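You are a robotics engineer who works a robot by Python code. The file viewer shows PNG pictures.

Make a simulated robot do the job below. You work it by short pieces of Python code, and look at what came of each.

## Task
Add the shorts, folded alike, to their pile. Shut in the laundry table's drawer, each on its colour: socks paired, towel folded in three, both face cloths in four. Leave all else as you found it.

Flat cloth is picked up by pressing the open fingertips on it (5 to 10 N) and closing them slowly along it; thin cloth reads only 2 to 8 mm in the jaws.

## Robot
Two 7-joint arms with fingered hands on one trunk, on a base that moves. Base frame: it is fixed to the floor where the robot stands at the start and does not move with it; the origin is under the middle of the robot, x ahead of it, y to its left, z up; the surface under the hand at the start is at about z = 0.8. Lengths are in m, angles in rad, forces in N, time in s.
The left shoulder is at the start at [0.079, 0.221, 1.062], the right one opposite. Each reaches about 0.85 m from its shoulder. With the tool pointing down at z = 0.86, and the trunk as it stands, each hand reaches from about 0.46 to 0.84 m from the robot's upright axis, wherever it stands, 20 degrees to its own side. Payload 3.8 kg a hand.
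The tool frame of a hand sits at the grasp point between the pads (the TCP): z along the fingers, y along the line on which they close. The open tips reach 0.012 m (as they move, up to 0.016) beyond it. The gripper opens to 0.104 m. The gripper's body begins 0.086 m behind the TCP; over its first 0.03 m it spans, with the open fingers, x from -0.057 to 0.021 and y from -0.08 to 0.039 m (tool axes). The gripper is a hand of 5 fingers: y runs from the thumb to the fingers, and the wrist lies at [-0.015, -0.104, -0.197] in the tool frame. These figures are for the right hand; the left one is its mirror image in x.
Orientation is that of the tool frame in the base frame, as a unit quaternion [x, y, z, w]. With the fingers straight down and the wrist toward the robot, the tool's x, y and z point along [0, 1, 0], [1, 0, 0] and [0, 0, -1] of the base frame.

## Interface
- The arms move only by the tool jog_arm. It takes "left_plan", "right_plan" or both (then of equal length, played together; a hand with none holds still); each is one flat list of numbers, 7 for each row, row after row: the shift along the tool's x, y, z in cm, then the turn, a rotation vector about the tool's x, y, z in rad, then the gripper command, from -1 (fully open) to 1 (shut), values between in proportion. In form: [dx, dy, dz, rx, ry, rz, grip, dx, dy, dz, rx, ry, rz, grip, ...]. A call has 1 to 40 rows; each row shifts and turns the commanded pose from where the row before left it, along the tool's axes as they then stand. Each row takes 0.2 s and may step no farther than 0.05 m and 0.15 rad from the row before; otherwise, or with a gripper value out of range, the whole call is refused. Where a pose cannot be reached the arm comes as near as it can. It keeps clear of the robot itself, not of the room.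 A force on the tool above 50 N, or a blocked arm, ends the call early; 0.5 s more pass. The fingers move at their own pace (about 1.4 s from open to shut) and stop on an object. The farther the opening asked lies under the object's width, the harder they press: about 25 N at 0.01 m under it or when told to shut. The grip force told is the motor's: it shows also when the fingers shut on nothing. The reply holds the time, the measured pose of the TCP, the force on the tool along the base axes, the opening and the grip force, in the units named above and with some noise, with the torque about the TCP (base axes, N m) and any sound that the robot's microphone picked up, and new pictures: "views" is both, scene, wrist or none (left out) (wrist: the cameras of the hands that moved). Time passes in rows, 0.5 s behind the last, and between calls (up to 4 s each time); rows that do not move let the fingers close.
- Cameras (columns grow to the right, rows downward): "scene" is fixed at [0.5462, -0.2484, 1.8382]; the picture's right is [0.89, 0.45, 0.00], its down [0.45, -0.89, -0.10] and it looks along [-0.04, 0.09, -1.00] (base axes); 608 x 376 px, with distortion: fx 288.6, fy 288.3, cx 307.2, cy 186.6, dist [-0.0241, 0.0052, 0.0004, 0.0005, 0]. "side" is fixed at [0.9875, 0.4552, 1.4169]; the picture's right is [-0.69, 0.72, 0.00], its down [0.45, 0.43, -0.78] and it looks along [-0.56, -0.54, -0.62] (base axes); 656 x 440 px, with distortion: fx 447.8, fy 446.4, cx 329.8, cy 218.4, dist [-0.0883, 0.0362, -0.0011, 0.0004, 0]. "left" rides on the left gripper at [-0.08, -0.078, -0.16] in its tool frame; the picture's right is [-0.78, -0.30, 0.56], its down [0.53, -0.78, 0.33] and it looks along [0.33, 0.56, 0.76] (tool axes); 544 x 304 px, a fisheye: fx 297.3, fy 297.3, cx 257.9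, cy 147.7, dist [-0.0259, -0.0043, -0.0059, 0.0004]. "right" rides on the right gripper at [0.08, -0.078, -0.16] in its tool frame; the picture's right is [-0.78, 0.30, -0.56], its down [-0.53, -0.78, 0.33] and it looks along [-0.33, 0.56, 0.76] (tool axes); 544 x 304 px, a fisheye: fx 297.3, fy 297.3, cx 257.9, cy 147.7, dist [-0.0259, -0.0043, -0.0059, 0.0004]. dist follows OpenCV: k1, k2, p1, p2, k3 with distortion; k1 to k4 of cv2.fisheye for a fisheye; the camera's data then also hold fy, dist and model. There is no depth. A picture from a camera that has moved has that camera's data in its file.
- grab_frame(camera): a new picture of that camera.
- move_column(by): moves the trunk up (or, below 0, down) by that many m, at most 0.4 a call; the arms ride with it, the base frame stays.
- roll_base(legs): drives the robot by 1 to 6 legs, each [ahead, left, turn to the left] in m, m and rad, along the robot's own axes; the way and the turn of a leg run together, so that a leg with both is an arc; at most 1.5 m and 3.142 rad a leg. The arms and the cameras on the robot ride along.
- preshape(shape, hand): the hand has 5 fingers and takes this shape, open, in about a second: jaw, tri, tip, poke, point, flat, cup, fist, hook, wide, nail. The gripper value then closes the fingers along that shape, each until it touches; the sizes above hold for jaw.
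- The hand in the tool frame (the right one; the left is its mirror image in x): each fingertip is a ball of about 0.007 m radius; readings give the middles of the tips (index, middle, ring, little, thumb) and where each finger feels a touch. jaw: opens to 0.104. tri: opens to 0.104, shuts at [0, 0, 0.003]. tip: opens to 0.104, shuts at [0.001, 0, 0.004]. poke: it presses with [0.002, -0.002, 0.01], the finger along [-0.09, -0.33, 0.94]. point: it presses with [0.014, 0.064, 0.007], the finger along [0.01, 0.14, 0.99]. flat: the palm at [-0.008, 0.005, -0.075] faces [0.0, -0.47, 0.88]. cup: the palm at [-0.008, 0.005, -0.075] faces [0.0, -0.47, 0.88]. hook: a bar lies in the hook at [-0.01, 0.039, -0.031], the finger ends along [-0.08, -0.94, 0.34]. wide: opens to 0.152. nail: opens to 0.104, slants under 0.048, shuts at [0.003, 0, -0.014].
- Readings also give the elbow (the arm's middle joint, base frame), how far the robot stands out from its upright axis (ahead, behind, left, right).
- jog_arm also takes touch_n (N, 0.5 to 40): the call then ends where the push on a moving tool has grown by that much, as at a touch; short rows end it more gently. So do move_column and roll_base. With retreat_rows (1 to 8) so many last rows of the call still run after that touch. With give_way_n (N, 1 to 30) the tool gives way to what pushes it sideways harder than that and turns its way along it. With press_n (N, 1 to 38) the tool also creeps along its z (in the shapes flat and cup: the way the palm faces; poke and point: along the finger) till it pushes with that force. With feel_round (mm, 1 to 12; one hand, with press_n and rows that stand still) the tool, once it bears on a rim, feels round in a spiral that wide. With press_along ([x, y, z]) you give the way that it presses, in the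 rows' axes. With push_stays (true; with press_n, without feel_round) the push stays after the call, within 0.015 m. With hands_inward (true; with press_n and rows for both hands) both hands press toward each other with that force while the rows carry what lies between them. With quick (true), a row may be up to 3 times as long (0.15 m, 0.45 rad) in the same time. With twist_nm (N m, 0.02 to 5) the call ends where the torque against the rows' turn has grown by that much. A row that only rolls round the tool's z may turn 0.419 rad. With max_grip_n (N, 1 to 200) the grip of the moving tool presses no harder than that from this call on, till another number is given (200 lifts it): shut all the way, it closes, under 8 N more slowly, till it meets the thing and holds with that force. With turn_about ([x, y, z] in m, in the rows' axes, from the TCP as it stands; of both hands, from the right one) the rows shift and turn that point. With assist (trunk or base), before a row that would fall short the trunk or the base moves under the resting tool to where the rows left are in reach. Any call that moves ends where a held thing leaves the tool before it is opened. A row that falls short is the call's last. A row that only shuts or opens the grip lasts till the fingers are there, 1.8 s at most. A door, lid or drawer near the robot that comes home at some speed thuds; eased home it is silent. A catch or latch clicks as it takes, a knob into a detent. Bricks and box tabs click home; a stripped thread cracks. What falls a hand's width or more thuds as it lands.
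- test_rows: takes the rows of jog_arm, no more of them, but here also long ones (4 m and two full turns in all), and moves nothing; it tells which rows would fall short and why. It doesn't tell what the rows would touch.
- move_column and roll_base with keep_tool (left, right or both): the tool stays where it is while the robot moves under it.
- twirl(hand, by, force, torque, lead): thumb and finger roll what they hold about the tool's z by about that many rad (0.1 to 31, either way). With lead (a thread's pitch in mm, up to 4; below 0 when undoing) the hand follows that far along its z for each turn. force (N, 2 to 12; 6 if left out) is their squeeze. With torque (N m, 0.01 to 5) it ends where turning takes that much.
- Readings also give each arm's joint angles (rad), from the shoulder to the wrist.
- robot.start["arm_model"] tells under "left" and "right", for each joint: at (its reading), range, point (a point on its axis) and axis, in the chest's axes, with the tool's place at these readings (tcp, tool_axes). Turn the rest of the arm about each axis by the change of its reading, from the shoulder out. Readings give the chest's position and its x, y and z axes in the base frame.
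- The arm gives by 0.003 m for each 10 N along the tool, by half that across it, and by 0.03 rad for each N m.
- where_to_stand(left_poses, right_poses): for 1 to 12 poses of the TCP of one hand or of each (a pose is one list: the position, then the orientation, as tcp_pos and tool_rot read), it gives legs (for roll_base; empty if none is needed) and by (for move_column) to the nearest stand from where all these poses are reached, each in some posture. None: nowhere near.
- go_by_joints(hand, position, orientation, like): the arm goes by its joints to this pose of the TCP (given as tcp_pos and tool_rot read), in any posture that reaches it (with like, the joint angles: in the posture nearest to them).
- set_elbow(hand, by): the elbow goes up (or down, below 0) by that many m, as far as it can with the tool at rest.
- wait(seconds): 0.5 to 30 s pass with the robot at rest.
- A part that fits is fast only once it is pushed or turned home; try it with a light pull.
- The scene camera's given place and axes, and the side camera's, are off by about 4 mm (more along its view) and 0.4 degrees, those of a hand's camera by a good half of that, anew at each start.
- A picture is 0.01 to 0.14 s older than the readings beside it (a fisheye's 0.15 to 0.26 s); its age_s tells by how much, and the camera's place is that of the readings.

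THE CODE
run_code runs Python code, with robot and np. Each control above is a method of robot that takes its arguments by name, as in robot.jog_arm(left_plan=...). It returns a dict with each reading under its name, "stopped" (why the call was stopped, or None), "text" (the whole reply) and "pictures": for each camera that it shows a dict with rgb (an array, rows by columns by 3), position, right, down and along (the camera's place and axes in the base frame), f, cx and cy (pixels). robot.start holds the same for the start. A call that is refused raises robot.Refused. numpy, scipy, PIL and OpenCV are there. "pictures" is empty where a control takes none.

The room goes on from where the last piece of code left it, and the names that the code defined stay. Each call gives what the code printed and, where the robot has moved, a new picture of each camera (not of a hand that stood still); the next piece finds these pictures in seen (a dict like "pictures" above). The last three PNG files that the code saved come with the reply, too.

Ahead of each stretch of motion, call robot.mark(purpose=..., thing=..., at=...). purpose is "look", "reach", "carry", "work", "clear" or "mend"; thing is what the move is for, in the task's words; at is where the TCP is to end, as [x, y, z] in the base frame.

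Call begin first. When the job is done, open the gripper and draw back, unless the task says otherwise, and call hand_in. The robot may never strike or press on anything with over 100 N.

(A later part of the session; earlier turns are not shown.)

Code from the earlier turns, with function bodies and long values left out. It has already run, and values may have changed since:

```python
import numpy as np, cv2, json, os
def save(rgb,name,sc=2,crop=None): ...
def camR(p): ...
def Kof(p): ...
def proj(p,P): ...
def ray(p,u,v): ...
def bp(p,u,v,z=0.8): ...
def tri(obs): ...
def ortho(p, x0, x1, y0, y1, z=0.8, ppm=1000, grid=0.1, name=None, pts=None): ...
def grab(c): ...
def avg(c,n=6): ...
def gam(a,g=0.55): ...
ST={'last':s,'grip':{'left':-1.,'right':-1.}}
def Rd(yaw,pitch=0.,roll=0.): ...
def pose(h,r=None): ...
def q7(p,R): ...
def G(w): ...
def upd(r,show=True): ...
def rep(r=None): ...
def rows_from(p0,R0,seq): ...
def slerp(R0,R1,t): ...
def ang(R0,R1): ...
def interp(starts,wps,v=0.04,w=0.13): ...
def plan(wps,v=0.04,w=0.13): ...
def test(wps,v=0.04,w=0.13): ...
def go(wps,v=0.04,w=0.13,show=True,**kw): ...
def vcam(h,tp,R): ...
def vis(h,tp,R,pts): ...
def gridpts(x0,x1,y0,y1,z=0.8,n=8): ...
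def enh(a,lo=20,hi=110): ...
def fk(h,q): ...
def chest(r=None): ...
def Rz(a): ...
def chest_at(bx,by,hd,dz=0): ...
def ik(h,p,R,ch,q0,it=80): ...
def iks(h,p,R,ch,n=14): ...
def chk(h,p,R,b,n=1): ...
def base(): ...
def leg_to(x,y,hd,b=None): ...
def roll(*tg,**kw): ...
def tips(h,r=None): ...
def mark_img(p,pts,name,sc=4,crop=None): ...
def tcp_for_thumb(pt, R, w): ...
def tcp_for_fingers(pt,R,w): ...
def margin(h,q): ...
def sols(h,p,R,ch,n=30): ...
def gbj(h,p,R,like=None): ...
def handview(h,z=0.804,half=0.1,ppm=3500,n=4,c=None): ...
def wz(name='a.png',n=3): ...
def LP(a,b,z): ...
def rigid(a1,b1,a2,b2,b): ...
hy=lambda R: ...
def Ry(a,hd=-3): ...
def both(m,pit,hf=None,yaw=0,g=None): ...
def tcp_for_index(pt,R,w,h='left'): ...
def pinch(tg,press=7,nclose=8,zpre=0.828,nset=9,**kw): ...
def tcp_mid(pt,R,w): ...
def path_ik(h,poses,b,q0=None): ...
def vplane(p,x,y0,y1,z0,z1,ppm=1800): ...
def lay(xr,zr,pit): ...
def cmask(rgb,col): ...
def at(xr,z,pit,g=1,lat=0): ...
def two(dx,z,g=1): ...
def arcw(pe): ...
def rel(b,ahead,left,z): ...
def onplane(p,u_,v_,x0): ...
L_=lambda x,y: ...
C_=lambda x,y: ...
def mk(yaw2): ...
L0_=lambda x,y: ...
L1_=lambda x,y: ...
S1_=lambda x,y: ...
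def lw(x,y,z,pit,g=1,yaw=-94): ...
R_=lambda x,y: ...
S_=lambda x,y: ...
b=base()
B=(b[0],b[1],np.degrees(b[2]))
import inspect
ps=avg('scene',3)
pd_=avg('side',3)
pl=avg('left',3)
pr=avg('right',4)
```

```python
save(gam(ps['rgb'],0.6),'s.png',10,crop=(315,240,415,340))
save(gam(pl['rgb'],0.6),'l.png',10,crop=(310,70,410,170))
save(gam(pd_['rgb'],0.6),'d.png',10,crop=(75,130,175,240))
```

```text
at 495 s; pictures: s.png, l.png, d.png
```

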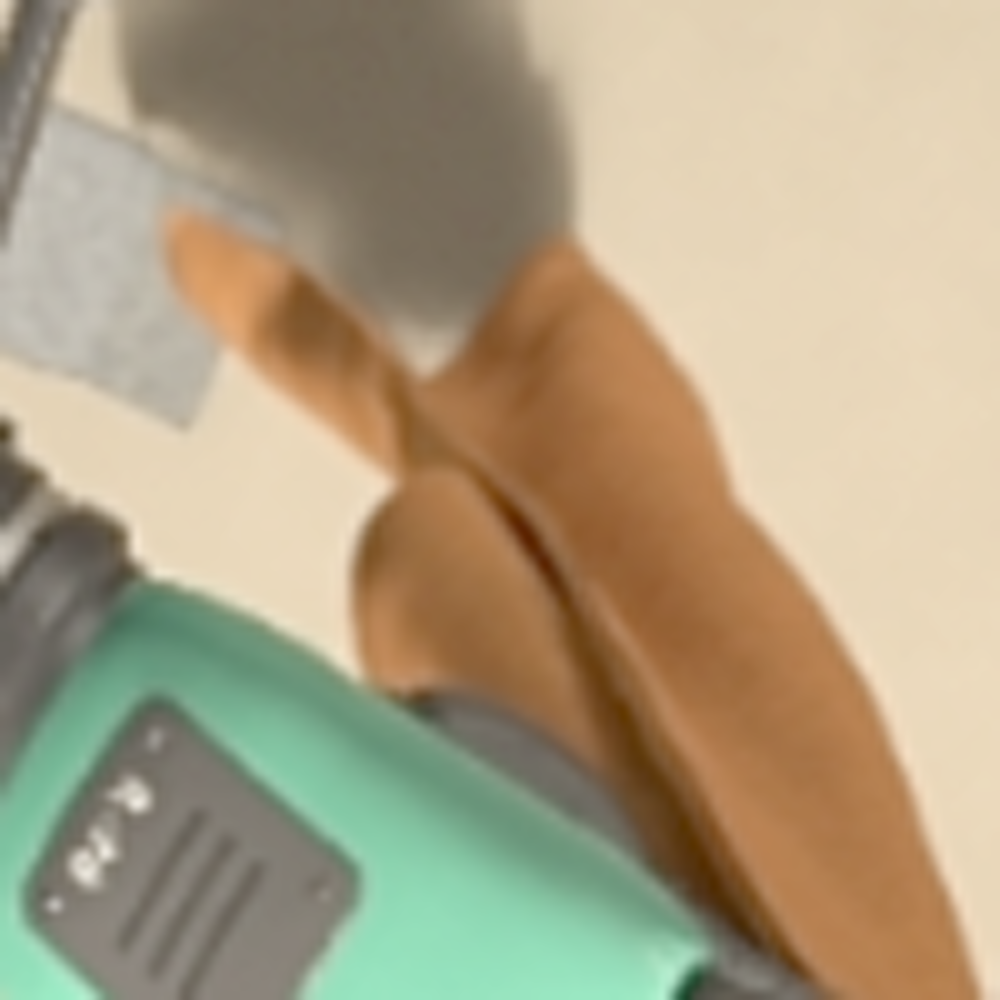

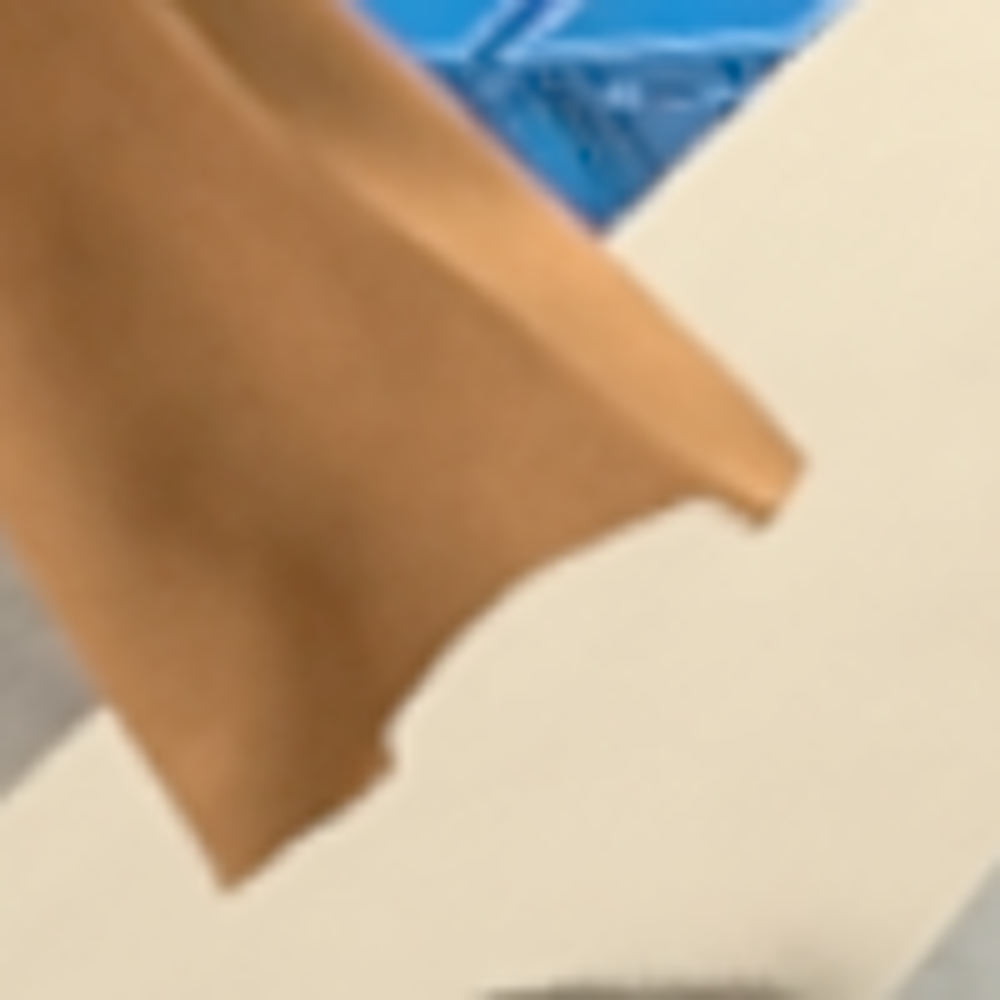

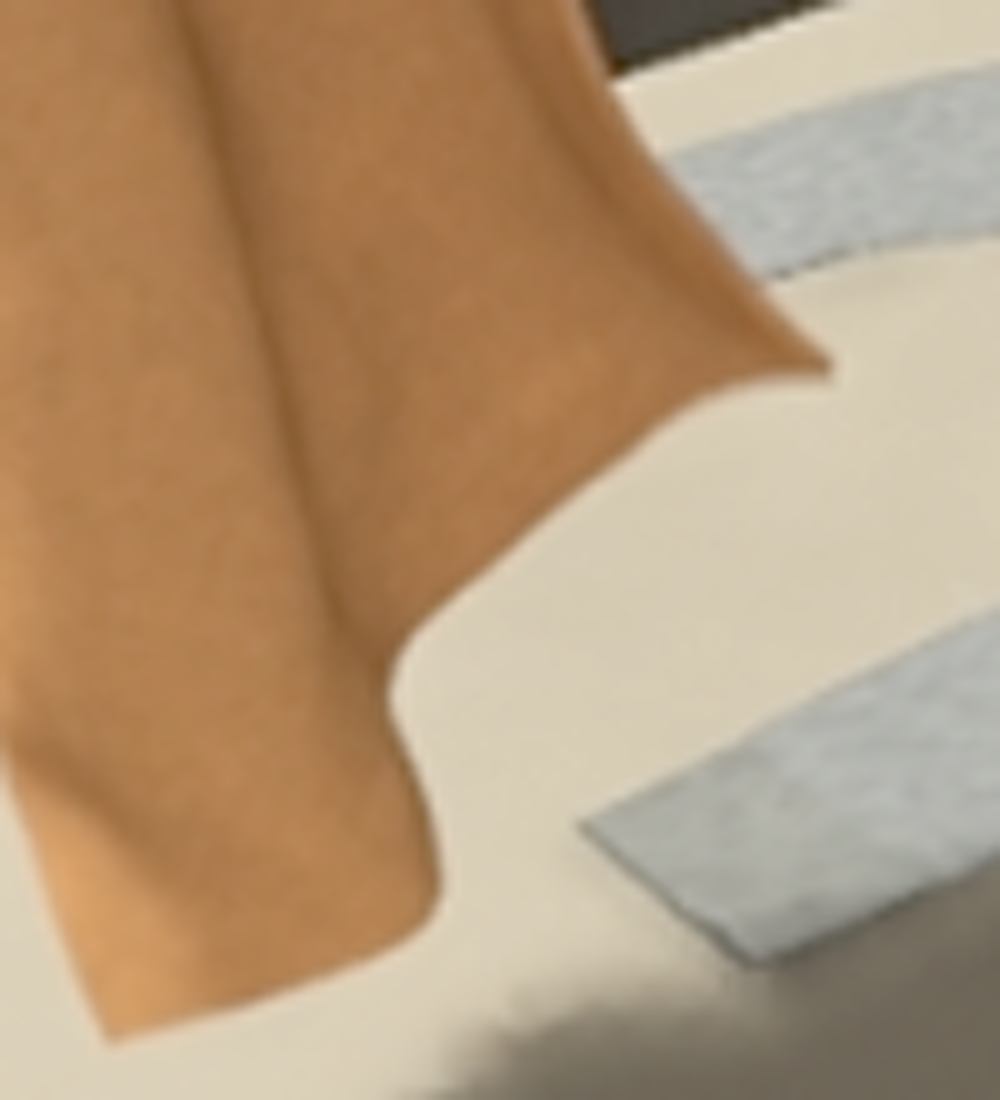

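```python
def c_(x,y,x0,y0,sc=10): return (x0+x/sc-0.5, y0+y/sc-0.5)
S0=(315,240);L0=(310,70);D0=(75,130)
for nm,obs in [('bend',[(ps,*c_(172,213,*S0)),(pl,*c_(768,527,*L0)),(pd_,*c_(828,380,*D0))]),
               ('C',[(ps,*c_(172,280,*S0)),(pl,*c_(806,462,*L0)),(pd_,*c_(832,362,*D0))]),
               ('C2',[(pl,*c_(806,462,*L0)),(pd_,*c_(832,362,*D0))]),
               ('k',[(ps,*c_(285,255,*S0)),(pl,*c_(700,497,*L0)),(pd_,*c_(730,388,*D0))]),
               ('valley',[(ps,*c_(425,380,*S0)),(pl,*c_(385,740,*L0)),(pd_,*c_(392,680,*D0))]),
               ('D',[(pl,*c_(228,892,*L0)),(pd_,*c_(108,1045,*D0))])]:
    print(nm,tri(obs))
print(ST['last'].keys())
print(np.round(Rd(-30,80,60),2)); print(np.round(Rd(0,90,90),2)); print(np.round(Rd(0,0,30),2))
import dis
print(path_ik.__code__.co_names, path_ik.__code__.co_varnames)
```

```text
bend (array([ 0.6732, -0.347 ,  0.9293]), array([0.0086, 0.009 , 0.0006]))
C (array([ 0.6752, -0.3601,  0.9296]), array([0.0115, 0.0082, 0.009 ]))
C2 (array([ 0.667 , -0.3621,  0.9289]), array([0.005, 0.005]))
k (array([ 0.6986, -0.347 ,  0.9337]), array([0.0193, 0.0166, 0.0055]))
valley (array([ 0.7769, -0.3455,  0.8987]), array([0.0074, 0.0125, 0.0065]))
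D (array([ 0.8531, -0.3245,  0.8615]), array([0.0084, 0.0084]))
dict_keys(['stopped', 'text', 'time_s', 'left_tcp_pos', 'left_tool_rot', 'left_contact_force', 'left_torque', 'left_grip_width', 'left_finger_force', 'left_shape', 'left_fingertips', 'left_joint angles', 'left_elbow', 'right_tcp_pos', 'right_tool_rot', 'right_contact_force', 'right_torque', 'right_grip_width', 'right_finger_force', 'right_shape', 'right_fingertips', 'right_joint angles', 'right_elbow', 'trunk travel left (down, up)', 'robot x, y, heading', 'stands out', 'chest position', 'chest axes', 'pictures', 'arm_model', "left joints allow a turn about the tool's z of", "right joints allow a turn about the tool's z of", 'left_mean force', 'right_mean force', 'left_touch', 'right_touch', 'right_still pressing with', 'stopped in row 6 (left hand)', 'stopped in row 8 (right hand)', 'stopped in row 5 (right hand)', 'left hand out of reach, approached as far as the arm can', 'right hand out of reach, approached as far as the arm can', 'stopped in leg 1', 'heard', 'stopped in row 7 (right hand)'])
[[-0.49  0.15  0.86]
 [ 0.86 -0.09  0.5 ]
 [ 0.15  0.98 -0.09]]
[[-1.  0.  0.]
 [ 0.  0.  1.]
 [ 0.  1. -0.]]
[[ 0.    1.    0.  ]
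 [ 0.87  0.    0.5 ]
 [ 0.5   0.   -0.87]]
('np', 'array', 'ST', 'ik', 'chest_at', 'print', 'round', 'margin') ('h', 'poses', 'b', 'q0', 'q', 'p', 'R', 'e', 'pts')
at 495 s; pictures: none, as the robot has not moved
```

```python
import cv2
def omask(rgb):
    a=rgb.astype(float); r,g,b=a[...,0],a[...,1],a[...,2]
    return (r>1.55*g)&(r>2.5*b)&(r>50)
for i in range(6):
    out=[]
    for cam,(x0,y0,x1,y1) in [('side',(120,140,200,200)),('left',(360,90,420,140)),('scene',(320,245,350,280))]:
        p=robot.grab_frame(camera=cam)
        p=p['pictures'][cam] if 'pictures' in p else p
        m=omask(p['rgb'])[y0:y1,x0:x1]
        ys,xs=np.nonzero(m)
        out.append((cam,int(xs.max()+x0) if cam!='scene' else int(xs.min()+x0),round(float(xs.mean()+x0),1),round(float(ys.mean()+y0),1)))
    print(out)
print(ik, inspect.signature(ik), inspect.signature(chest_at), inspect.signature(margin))
print(ST['last']['left_joint angles'],ST['last']['right_joint angles'])
print([j['range'] for j in robot.start['arm_model']['left']['joints']] if 'joints' in robot.start['arm_model']['left'] else robot.start['arm_model']['left'])
```

```text
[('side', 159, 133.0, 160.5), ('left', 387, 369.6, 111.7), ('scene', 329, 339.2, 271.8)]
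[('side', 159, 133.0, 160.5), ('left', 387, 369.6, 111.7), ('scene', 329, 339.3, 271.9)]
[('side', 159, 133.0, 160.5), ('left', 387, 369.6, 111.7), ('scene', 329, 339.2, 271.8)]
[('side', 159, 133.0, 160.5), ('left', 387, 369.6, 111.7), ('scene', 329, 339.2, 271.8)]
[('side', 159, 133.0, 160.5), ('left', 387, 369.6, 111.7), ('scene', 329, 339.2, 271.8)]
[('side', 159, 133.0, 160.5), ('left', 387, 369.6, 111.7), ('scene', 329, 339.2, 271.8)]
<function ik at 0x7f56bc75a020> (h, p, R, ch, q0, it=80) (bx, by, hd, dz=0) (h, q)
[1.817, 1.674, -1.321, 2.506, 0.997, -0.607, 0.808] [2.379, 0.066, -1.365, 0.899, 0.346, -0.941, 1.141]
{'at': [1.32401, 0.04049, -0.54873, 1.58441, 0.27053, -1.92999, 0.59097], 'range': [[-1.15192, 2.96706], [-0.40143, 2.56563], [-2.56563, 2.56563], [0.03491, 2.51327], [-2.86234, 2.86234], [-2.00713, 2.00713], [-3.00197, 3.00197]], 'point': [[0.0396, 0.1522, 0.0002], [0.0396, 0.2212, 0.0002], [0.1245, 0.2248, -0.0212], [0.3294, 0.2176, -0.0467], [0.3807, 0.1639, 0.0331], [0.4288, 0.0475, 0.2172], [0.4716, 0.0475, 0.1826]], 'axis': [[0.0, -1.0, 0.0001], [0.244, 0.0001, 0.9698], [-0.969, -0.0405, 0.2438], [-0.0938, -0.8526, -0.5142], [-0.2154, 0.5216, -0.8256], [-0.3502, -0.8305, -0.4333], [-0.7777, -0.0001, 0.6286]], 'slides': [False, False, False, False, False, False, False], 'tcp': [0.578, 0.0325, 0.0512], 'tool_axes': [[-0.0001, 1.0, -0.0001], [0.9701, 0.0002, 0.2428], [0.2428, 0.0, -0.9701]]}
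at 495 s; pictures: none, as the robot has not moved
```

```python
ps=avg('scene',3); pd_=avg('side',3); pl=avg('left',3)
from PIL import Image
def crop10(p,box,sc=8):
    im=Image.fromarray(gam(p['rgb'],0.6).astype('uint8')).crop(box); return im.resize((im.width*sc,im.height*sc),Image.BICUBIC)
ims=[crop10(ps,(315,245,375,305),10),crop10(pl,(340,90,400,150),10),crop10(pd_,(110,145,170,205),10)]
W=Image.new('RGB',(1800,600)); [W.paste(im,(600*i,0)) for i,im in enumerate(ims)]; W.save('a.png')
```

```text
at 495 s; pictures: a.png
```

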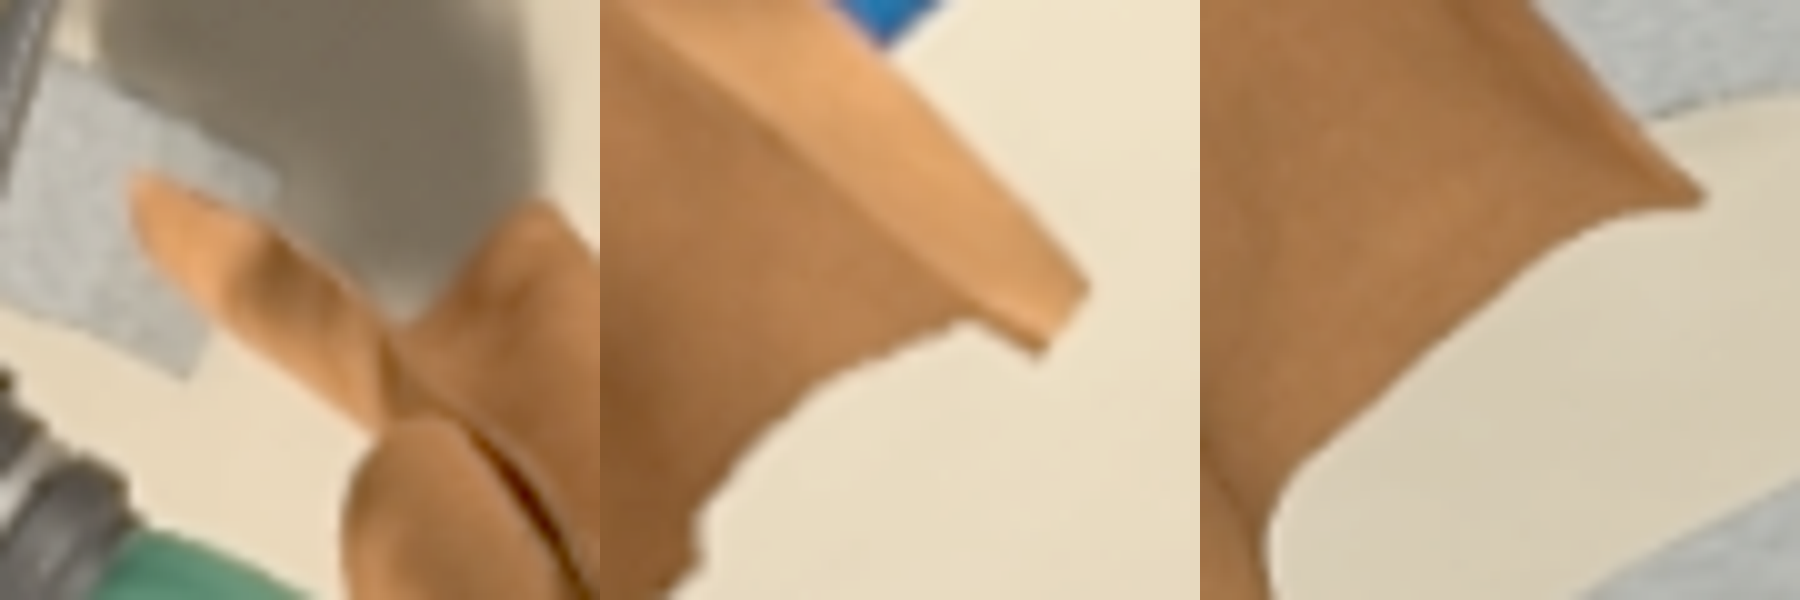

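```python
S0=(315,245);L0=(340-60,90);D0=(110-120,145)
for nm,obs in [('bend',[(ps,*c_(130,172,*S0)),(pl,*c_(1042,358,*L0)),(pd_,*c_(1702,208,*D0))]),
               ('C',[(ps,*c_(135,235,*S0)),(pl,*c_(1093,287,*L0)),(pd_,*c_(1707,190,*D0))]),
               ('k',[(ps,*c_(255,212,*S0)),(pl,*c_(965,320,*L0)),(pd_,*c_(1610,218,*D0))]),
               ('valley',[(ps,*c_(400,330,*S0)),(pl,*c_(697,520,*L0)),(pd_,*c_(1268,520,*D0))])]:
    print(nm,tri(obs))
def RotZ(a):
    a=np.radians(a); return np.array([[np.cos(a),-np.sin(a),0],[np.sin(a),np.cos(a),0],[0,0,1]])
def Rh(yaw,pitch,spin): return Rd(yaw,pitch)@RotZ(spin)
print(np.round(Rh(0,90,-90),2))
b=base(); print(b)
Cg=np.array([0.675,-0.355,0.94])
for yaw in (-20,-35,-50):
  for pit in (60,80):
    for sp in (-60,-90):
        print(yaw,pit,sp,end=' '); path_ik('left',[(Cg,Rh(yaw,pit,sp))],(b[0],b[1],np.degrees(b[2]) if abs(b[2])<1 else b[2]))
```

```text
bend (array([ 0.6668, -0.3475,  0.9309]), array([0.0002, 0.0001, 0.0002]))
C (array([ 0.6687, -0.3605,  0.9311]), array([0.0087, 0.0011, 0.0089]))
k (array([ 0.6934, -0.3458,  0.9362]), array([0.0134, 0.0095, 0.0068]))
valley (array([ 0.7711, -0.3476,  0.8999]), array([0.0089, 0.0118, 0.0041]))
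[[-0.  0.  1.]
 [ 0.  1.  0.]
 [-1.  0. -0.]]
[ 0.0346 -0.3342 -0.051 ]
-20 60 -60    left [ 0.675 -0.355  0.94 ] [ 1.46  0.41 -1.45  1.86 -0.18 -1.68  2.37] err 0.000 m 0.33 [ 0.39 -0.04  0.97]
-20 60 -90    left [ 0.675 -0.355  0.94 ] [ 1.47  0.29 -1.32  1.75  0.07 -1.86  2.72] err 0.000 m 0.14 [ 0.4  -0.07  0.97]
-20 80 -60    left [ 0.675 -0.355  0.94 ] [ 1.31  0.4  -1.48  1.79 -0.63 -1.63  2.62] err 0.000 m 0.38 [ 0.38 -0.04  0.93]
-20 80 -90    left [ 0.675 -0.355  0.94 ] [ 1.33  0.32 -1.38  1.79 -0.33 -1.76  2.94] err 0.000 m 0.06 [ 0.38 -0.06  0.93]
-35 60 -60    left [ 0.675 -0.355  0.94 ] [ 1.46  0.6  -1.44  1.97 -0.14 -1.35  2.35] err 0.000 m 0.54 [0.38 0.01 0.98]
-35 60 -90    left [ 0.675 -0.355  0.94 ] [ 1.5   0.48 -1.35  1.9   0.17 -1.59  2.65] err 0.000 m 0.35 [ 0.39 -0.02  0.98]
-35 80 -60    left [ 0.675 -0.355  0.94 ] [ 1.3   0.59 -1.47  1.9  -0.64 -1.3   2.7 ] err 0.000 m 0.30 [0.36 0.01 0.94]
-35 80 -90    left [ 0.675 -0.355  0.94 ] [ 1.35  0.52 -1.39  1.93 -0.25 -1.46  2.94] err 0.000 m 0.06 [ 0.37 -0.01  0.95]
-50 60 -60    left [ 0.675 -0.355  0.94 ] [ 1.43  0.76 -1.39  1.99 -0.09 -0.95  2.29] err 0.000 m 0.52 [0.35 0.05 0.98]
-50 60 -90    left [ 0.675 -0.355  0.94 ] [ 1.52  0.65 -1.36  1.97  0.27 -1.26  2.53] err 0.000 m 0.47 [0.37 0.02 0.99]
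-50 80 -60    left [ 0.675 -0.355  0.94 ] [ 1.21  0.72 -1.34  1.91 -0.7  -0.89  2.78] err 0.000 m 0.23 [0.33 0.04 0.93]
-50 80 -90    left [ 0.675 -0.355  0.94 ] [ 1.32  0.7  -1.35  1.99 -0.2  -1.09  2.9 ] err 0.000 m 0.10 [0.35 0.04 0.95]
at 495 s; pictures: none, as the robot has not moved
```

```python
RC=Rh(-28,65,-70)
Cg=np.array([0.692,-0.349,0.951])
pre=Cg-0.07*RC[:,2]
print(np.round(RC,2),pre)
Wp=[{'left':(pre,RC,G(0.075)),'n':14}]
print(test(Wp))
robot.mark(purpose='reach',thing='towel (second corner)',at=Cg.tolist())
r=go(Wp)
```

```text
[[-0.19  0.57  0.8 ]
 [ 0.49  0.76 -0.43]
 [-0.85  0.31 -0.42]] [ 0.636  -0.3192  0.9806]
left hand would fall short: row 1, 2, 4, 6 (row 1: joint 4 at its end (1 is at the shoulder); short by 0.007 m and 0.052 rad; another posture of the arm reaches the last pose; with assist the robot looks for a place from which the rows are in reach)
left fingertips at the last pose, as now bent (base frame): [[0.661, -0.297, 0.995], [0.658, -0.288, 0.98], [0.652, -0.278, 0.967], [0.641, -0.264, 0.96], [0.617, -0.35, 0.966]]
{'stopped': None, 'text': 'left hand would fall short: row 1, 2, 4, 6 (row 1: joint 4 at its end (1 is at the shoulder); short by 0.007 m and 0.052 rad; another posture of the arm reaches the last pose; with assist the robot looks for a place from which the rows are in reach)\nleft fingertips at the last pose, as now bent (base frame): [[0.661, -0.297, 0.995], [0.658, -0.288, 0.98], [0.652, -0.278, 0.967], [0.641, -0.264, 0.96], [0.617, -0.35, 0.966]]', 'left hand would fall short': 'row 1, 2, 4, 6 (row 1: joint 4 at its end (1 is at the shoulder); short by 0.007 m and 0.052 rad; another posture of the arm reaches the last pose; with assist the robot looks for a place from which the rows are in reach)', 'left fingertips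 at the last pose, as now bent (base frame)': [[0.661, -0.297, 0.995], [0.658, -0.288, 0.98], [0.652, -0.278, 0.967], [0.641, -0.264, 0.96], [0.617, -0.35, 0.966]], 'pictures': {}}
t 495.4 stopped: None base [0.0346, -0.3343, -0.051] chest [0.0775, -0.3353, 1.0747]
  left [ 0.5441 -0.1701  1.0303] yaw -24.3 z [ 0.54 -0.29 -0.79] F [0.1, 0.7, -0.1] w 0.06 gf 0.0 elb [0.1499, 0.1775, 1.0713]
  right [ 0.7596 -0.3553  1.4292] yaw -4.9 z [ 0.94 -0.07 -0.34] F [-1.7, -0.3, -1.1] w 0.0034 gf 20.2 elb [0.3467, -0.5648, 1.2263]
   | left hand out of reach, approached as far as the arm can: row 1 (row 1: joint 4 at its end (1 is at the shoulder); short by 0.006 m and 0.052 rad)
   | left joints allow a turn about the tool's z of: [0.175, 0.0]
at 495 s; pictures: scene, left, side
```

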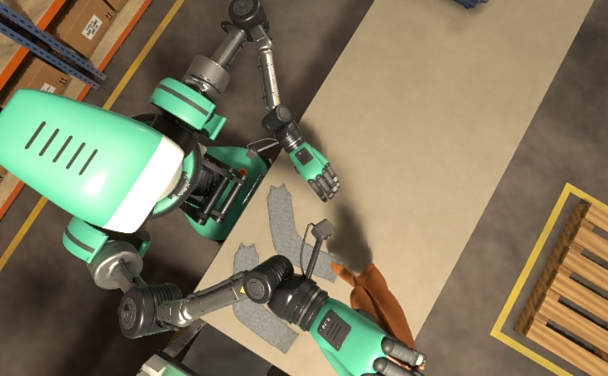

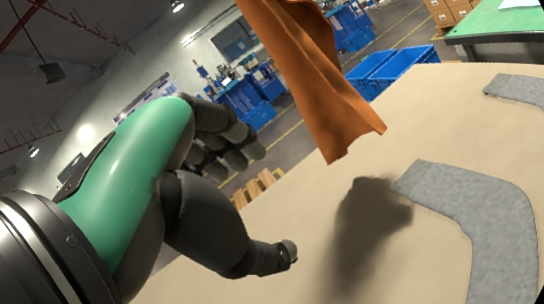

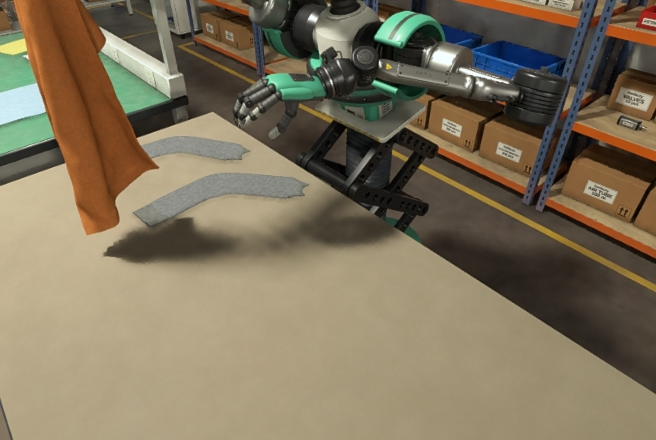

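```python
def ok(W):
    import io,contextlib
    with contextlib.redirect_stdout(io.StringIO()):
        t=test(W)
    bad=('fall short' in t['text'])
    if bad: print(t['text'][:600])
    return not bad
Wp=[{'left':(np.array([0.578,-0.225,1.005]),Rh(-28,42,-10),G(0.065)),'n':4},
    {'left':(np.array([0.615,-0.28,0.99]),Rh(-28,53,-40),G(0.07)),'n':6},
    {'left':(pre,RC,G(0.075)),'n':6}]
print(ok(Wp+[{'left':(Cg,RC,G(0.07)),'n':5}]))
```

```text
True
at 498 s; pictures: scene, side
```

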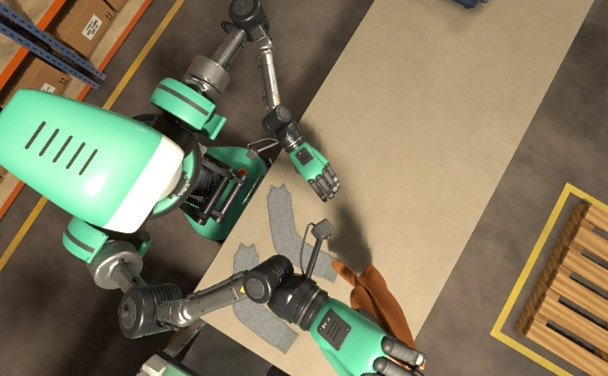

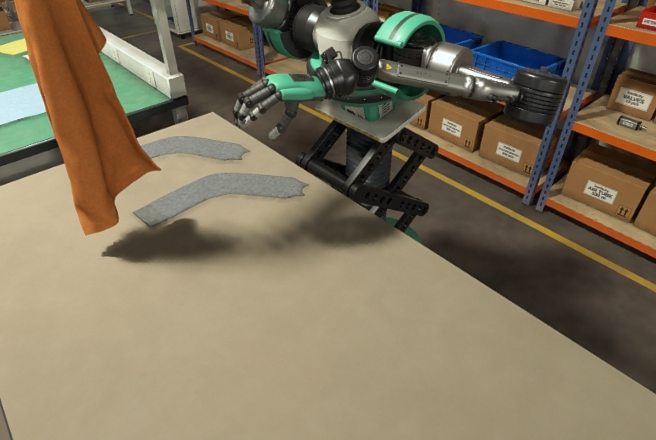

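```python
robot.mark(purpose='reach',thing='towel (second corner)',at=Cg.tolist())
r=go(Wp)
ps=avg('scene',2); pd_=avg('side',2); pl=avg('left',2)
pts=[Cg,np.array([0.6668,-0.3475,0.9309])]
mark_img(pl,pts,'l.png',3)
mark_img(pd_,pts,'d.png',5,crop=(80,80,300,250))
mark_img(ps,pts,'s.png',7,crop=(270,190,400,320))
```

```text
t 501.2 stopped: None base [0.0345, -0.3343, -0.051] chest [0.0771, -0.3356, 1.0753]
  left [ 0.6379 -0.3197  0.9804] yaw 53.4 z [ 0.8  -0.42 -0.42] F [-0.3, -0.9, 0.1] w 0.0741 gf 0.1 elb [0.3754, 0.0132, 0.9762]
  right [ 0.7592 -0.3552  1.429 ] yaw -4.9 z [ 0.94 -0.07 -0.34] F [0.3, 0.0, -0.6] w 0.0034 gf 19.8 elb [0.3468, -0.5634, 1.2279]
   | left joints allow a turn about the tool's z of: [2.094, -1.047]
at 502 s; pictures: scene, left, side, l.png, d.png, s.png
```

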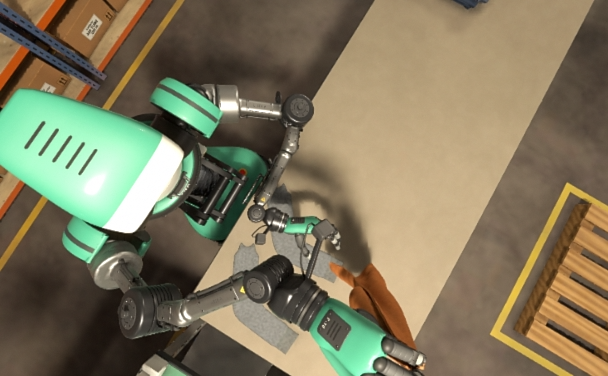

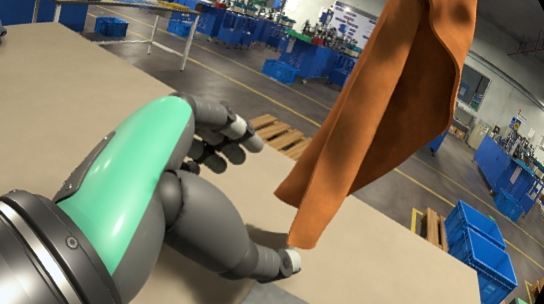

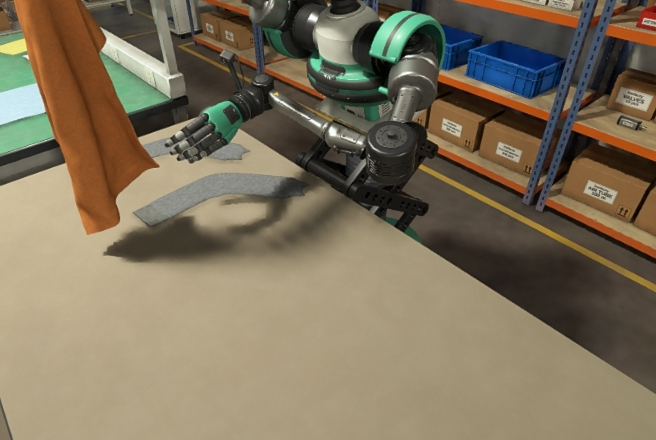

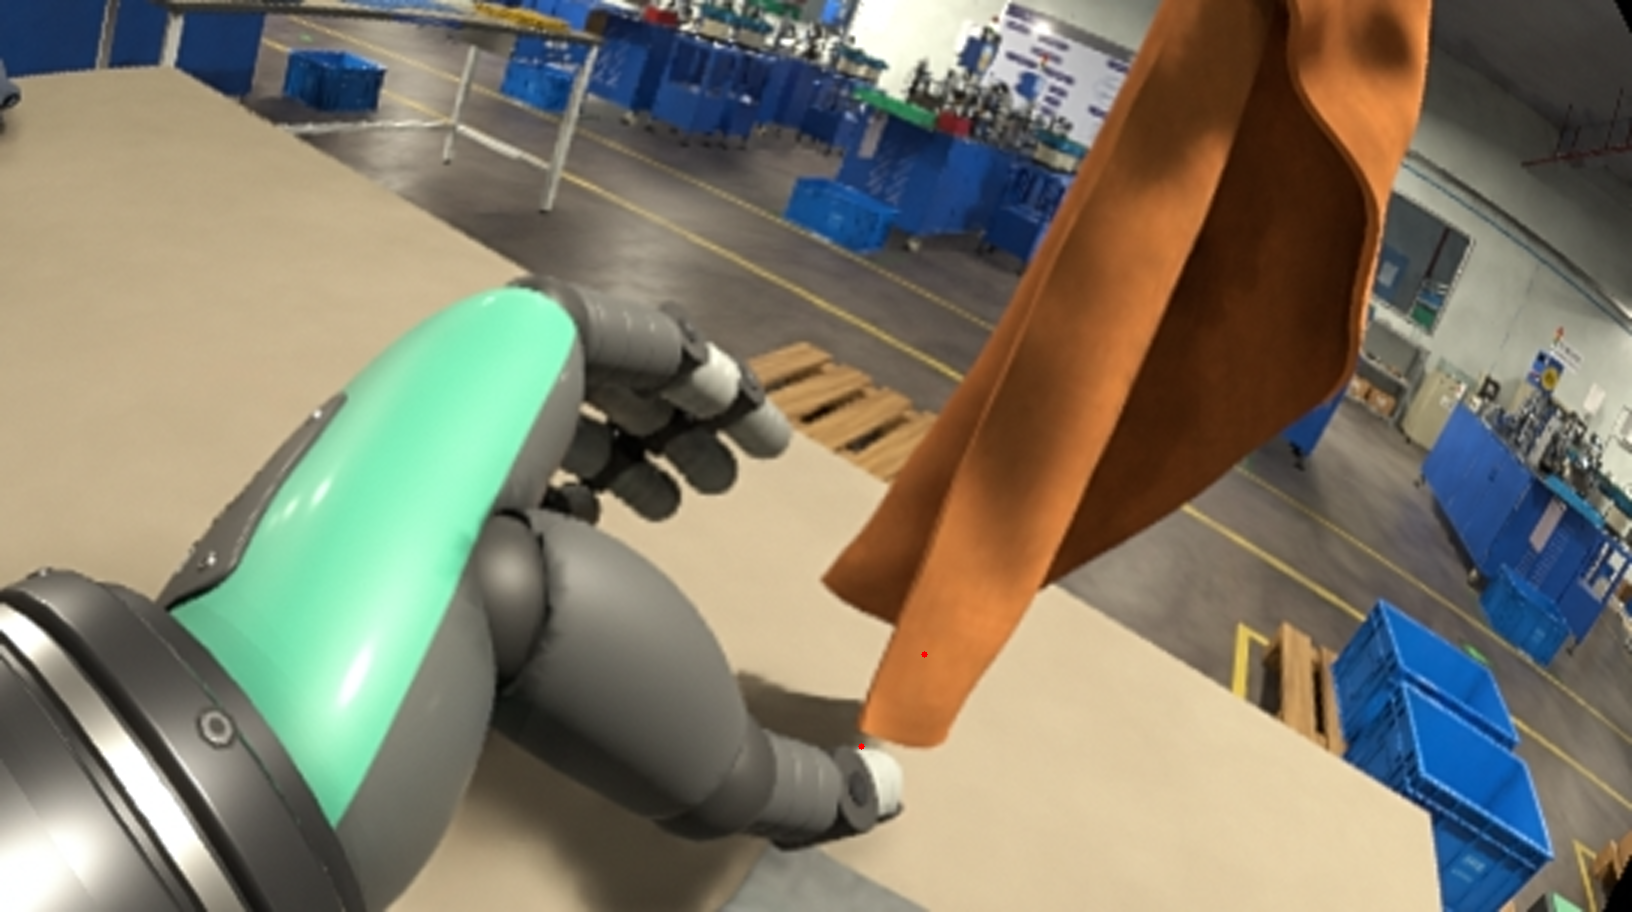

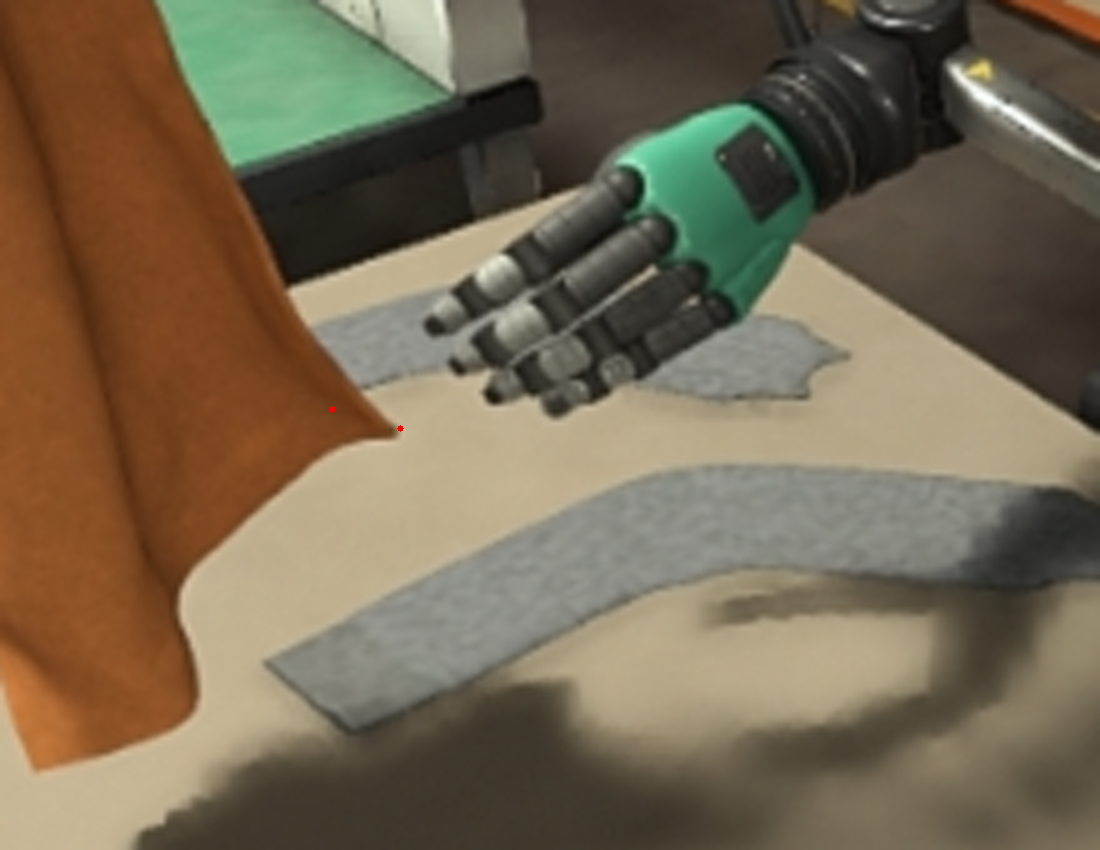

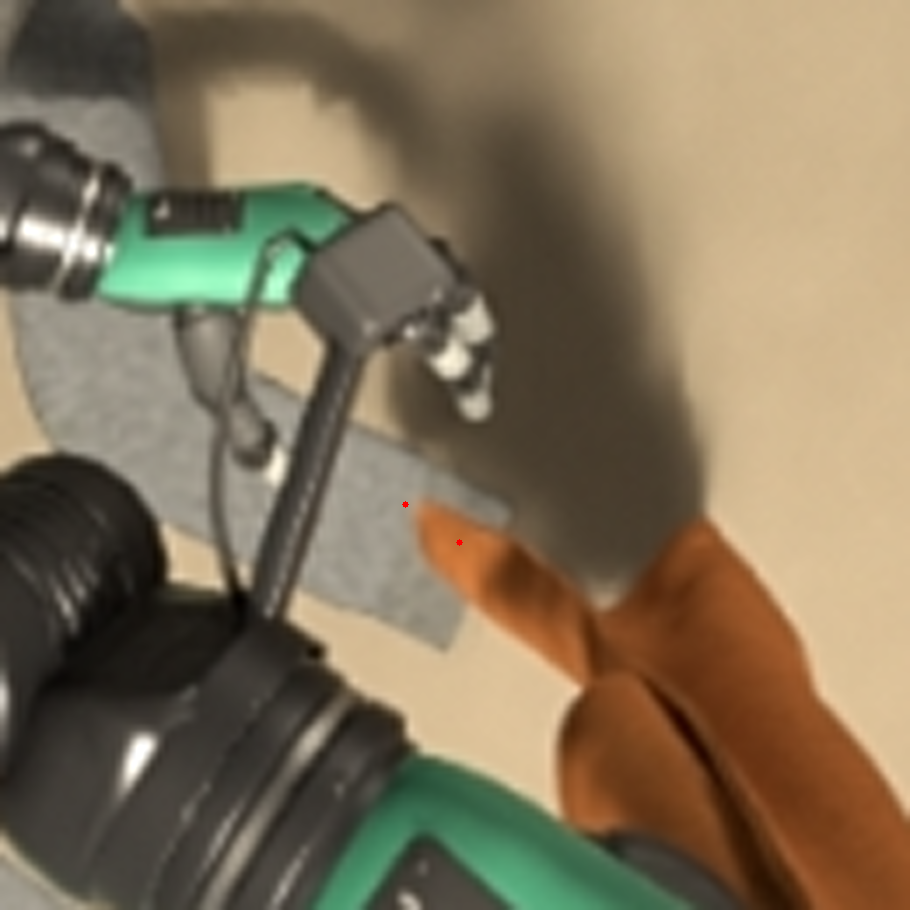

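```python
Cg=np.array([0.694,-0.355,0.949])
W=[{'left':(Cg,RC,G(0.082)),'n':5},{'left':(Cg,RC,1),'n':1},{'left':(Cg,RC,1),'n':2}]
robot.mark(purpose='reach',thing='towel (second corner)',at=Cg.tolist())
if ok(W): r=go(W,max_grip_n=20)
pl=avg('left',2); save(gam(pl['rgb'],0.8),'l.png',4,crop=(150,60,450,300))
print(r.get('left_touch'))
```

```text
t 506.6 stopped: None base [0.0346, -0.3342, -0.051] chest [0.0775, -0.3354, 1.0748]
  left [ 0.6928 -0.3535  0.9482] yaw 53.4 z [ 0.8  -0.42 -0.42] F [-0.7, -0.3, 0.1] w 0.0 gf 20.1 elb [0.3912, -0.0269, 0.9671]
  right [ 0.7592 -0.355   1.4292] yaw -4.9 z [ 0.94 -0.07 -0.34] F [0.4, -0.2, -2.1] w 0.0034 gf 20.1 elb [0.3487, -0.5603, 1.227]
   | left joints allow a turn about the tool's z of: [2.967, -1.92]
None
at 507 s; pictures: scene, left, side, l.png
```

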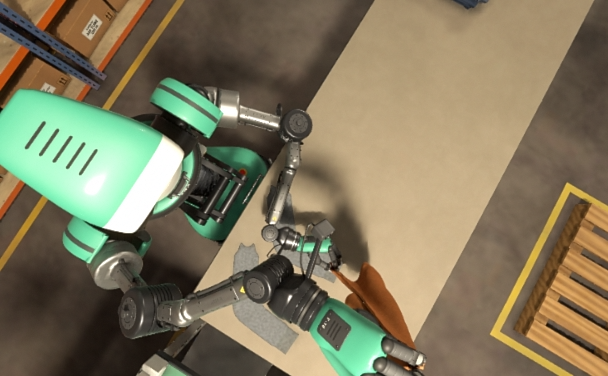

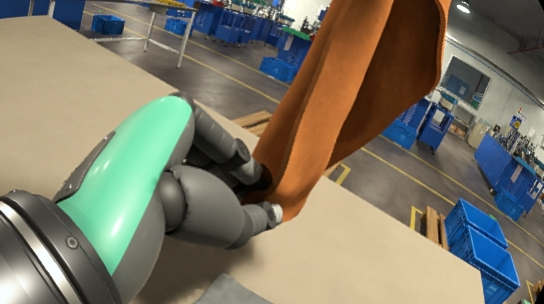

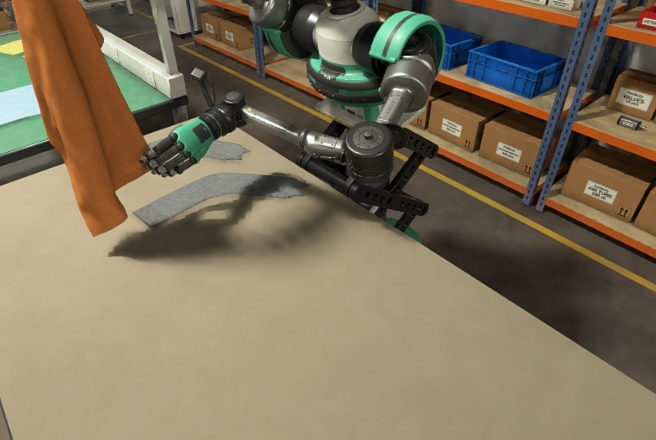

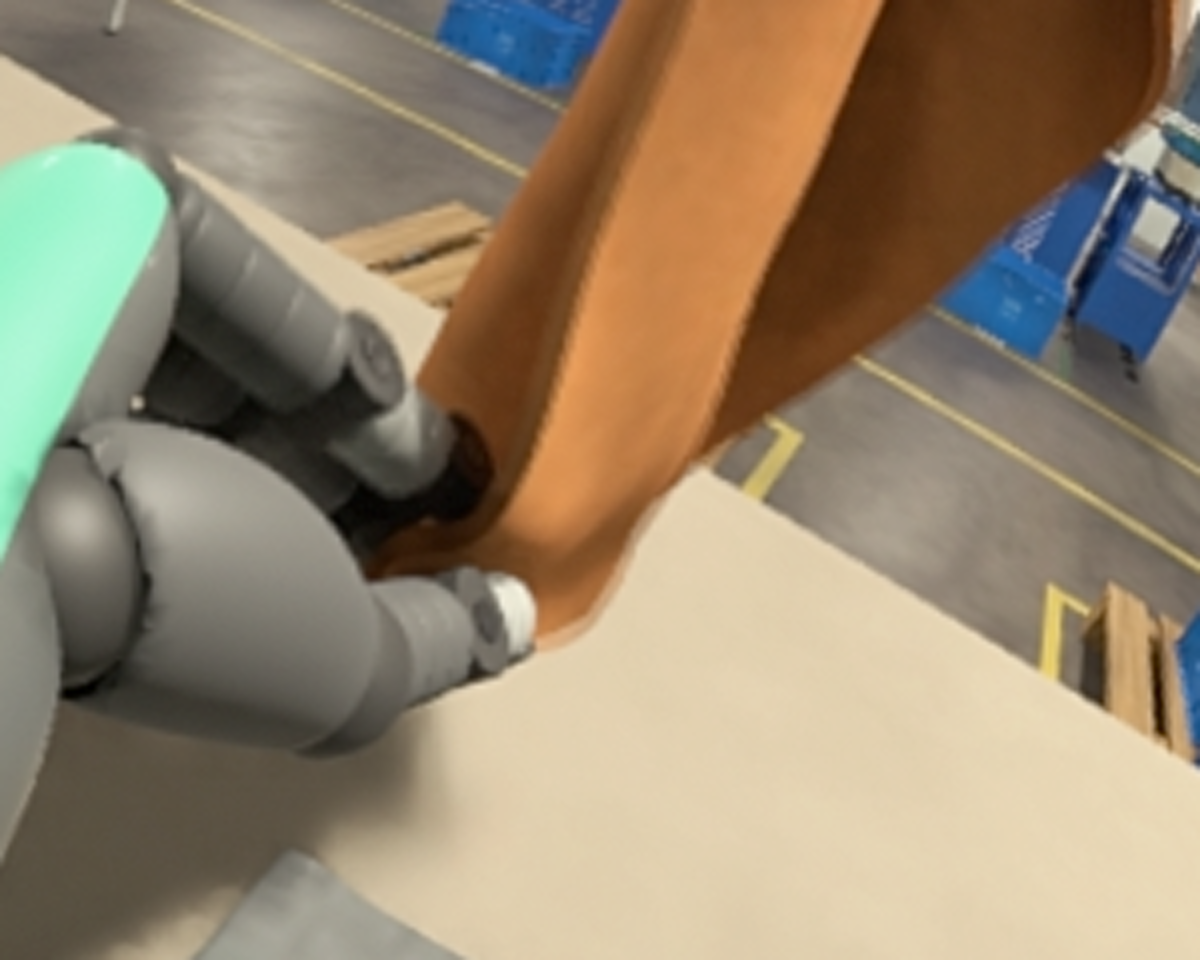

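```python
pl=avg('left',3); save(gam(pl['rgb'],0.8),'l.png',5,crop=(180,100,400,280))
pd_=avg('side',3); save(gam(pd_['rgb'],0.7),'d.png',7,crop=(70,100,220,240))
ps=avg('scene',3); save(gam(ps['rgb'],0.7),'s.png',9,crop=(300,220,400,320))
print(r['text'])
```

```text
time_s: 506.6
left_tcp_pos: [0.6928, -0.3535, 0.9482]
left_tool_rot: [0.343, 0.771, -0.035, 0.535]
left_contact_force: [-0.7, -0.3, 0.1]
left_mean force: [-0.36, 0.04, -0.3]
left_torque: [-0.02, 0.0, 0.04]
left_grip_width: 0.0
left_finger_force: 20.1
left_shape: jaw
left_fingertips: [[-0.0059, 0.0037, 0.0042], [0.0103, 0.0023, 0.0048], [0.0273, -0.0004, 0.0005], [0.043, 0.0005, -0.0123], [-0.0002, -0.0109, 0.0036]]
left_joint angles: [1.424, 0.471, -1.398, 1.859, -0.18, -1.541, 2.512]
left_elbow: [0.3912, -0.0269, 0.9671]
right_tcp_pos: [0.7592, -0.355, 1.4292]
right_tool_rot: [0.603, 0.556, 0.389, 0.42]
right_contact_force: [0.4, -0.2, -2.1]
right_mean force: [0.2, 0.16, -0.61]
right_torque: [0.03, 0.02, 0.01]
right_grip_width: 0.0034
right_finger_force: 20.1
right_shape: jaw
right_fingertips: [[0.008, 0.0067, 0.0035], [-0.0104, 0.0122, 0.0049], [-0.0275, 0.0042, 0.0002], [-0.0415, 0.0061, -0.0125], [0.0015, 0.0018, -0.0012]]
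right_joint angles: [2.379, 0.066, -1.365, 0.901, 0.344, -0.942, 1.141]
right_elbow: [0.3487, -0.5603, 1.227]
left joints allow a turn about the tool's z of: [2.967, -1.92]
trunk travel left (down, up): [-0.153, 0.304]
robot x, y, heading: [0.0346, -0.3342, -0.051]
stands out: [0.74, 0.375, 0.389, 0.35]
chest position: [0.0775, -0.3354, 1.0748]
chest axes: [[0.9694, -0.0564, -0.2388], [0.058, 0.9983, 0.0], [0.2384, -0.0138, 0.9711]]
at 513 s; pictures: l.png, d.png, s.png
```

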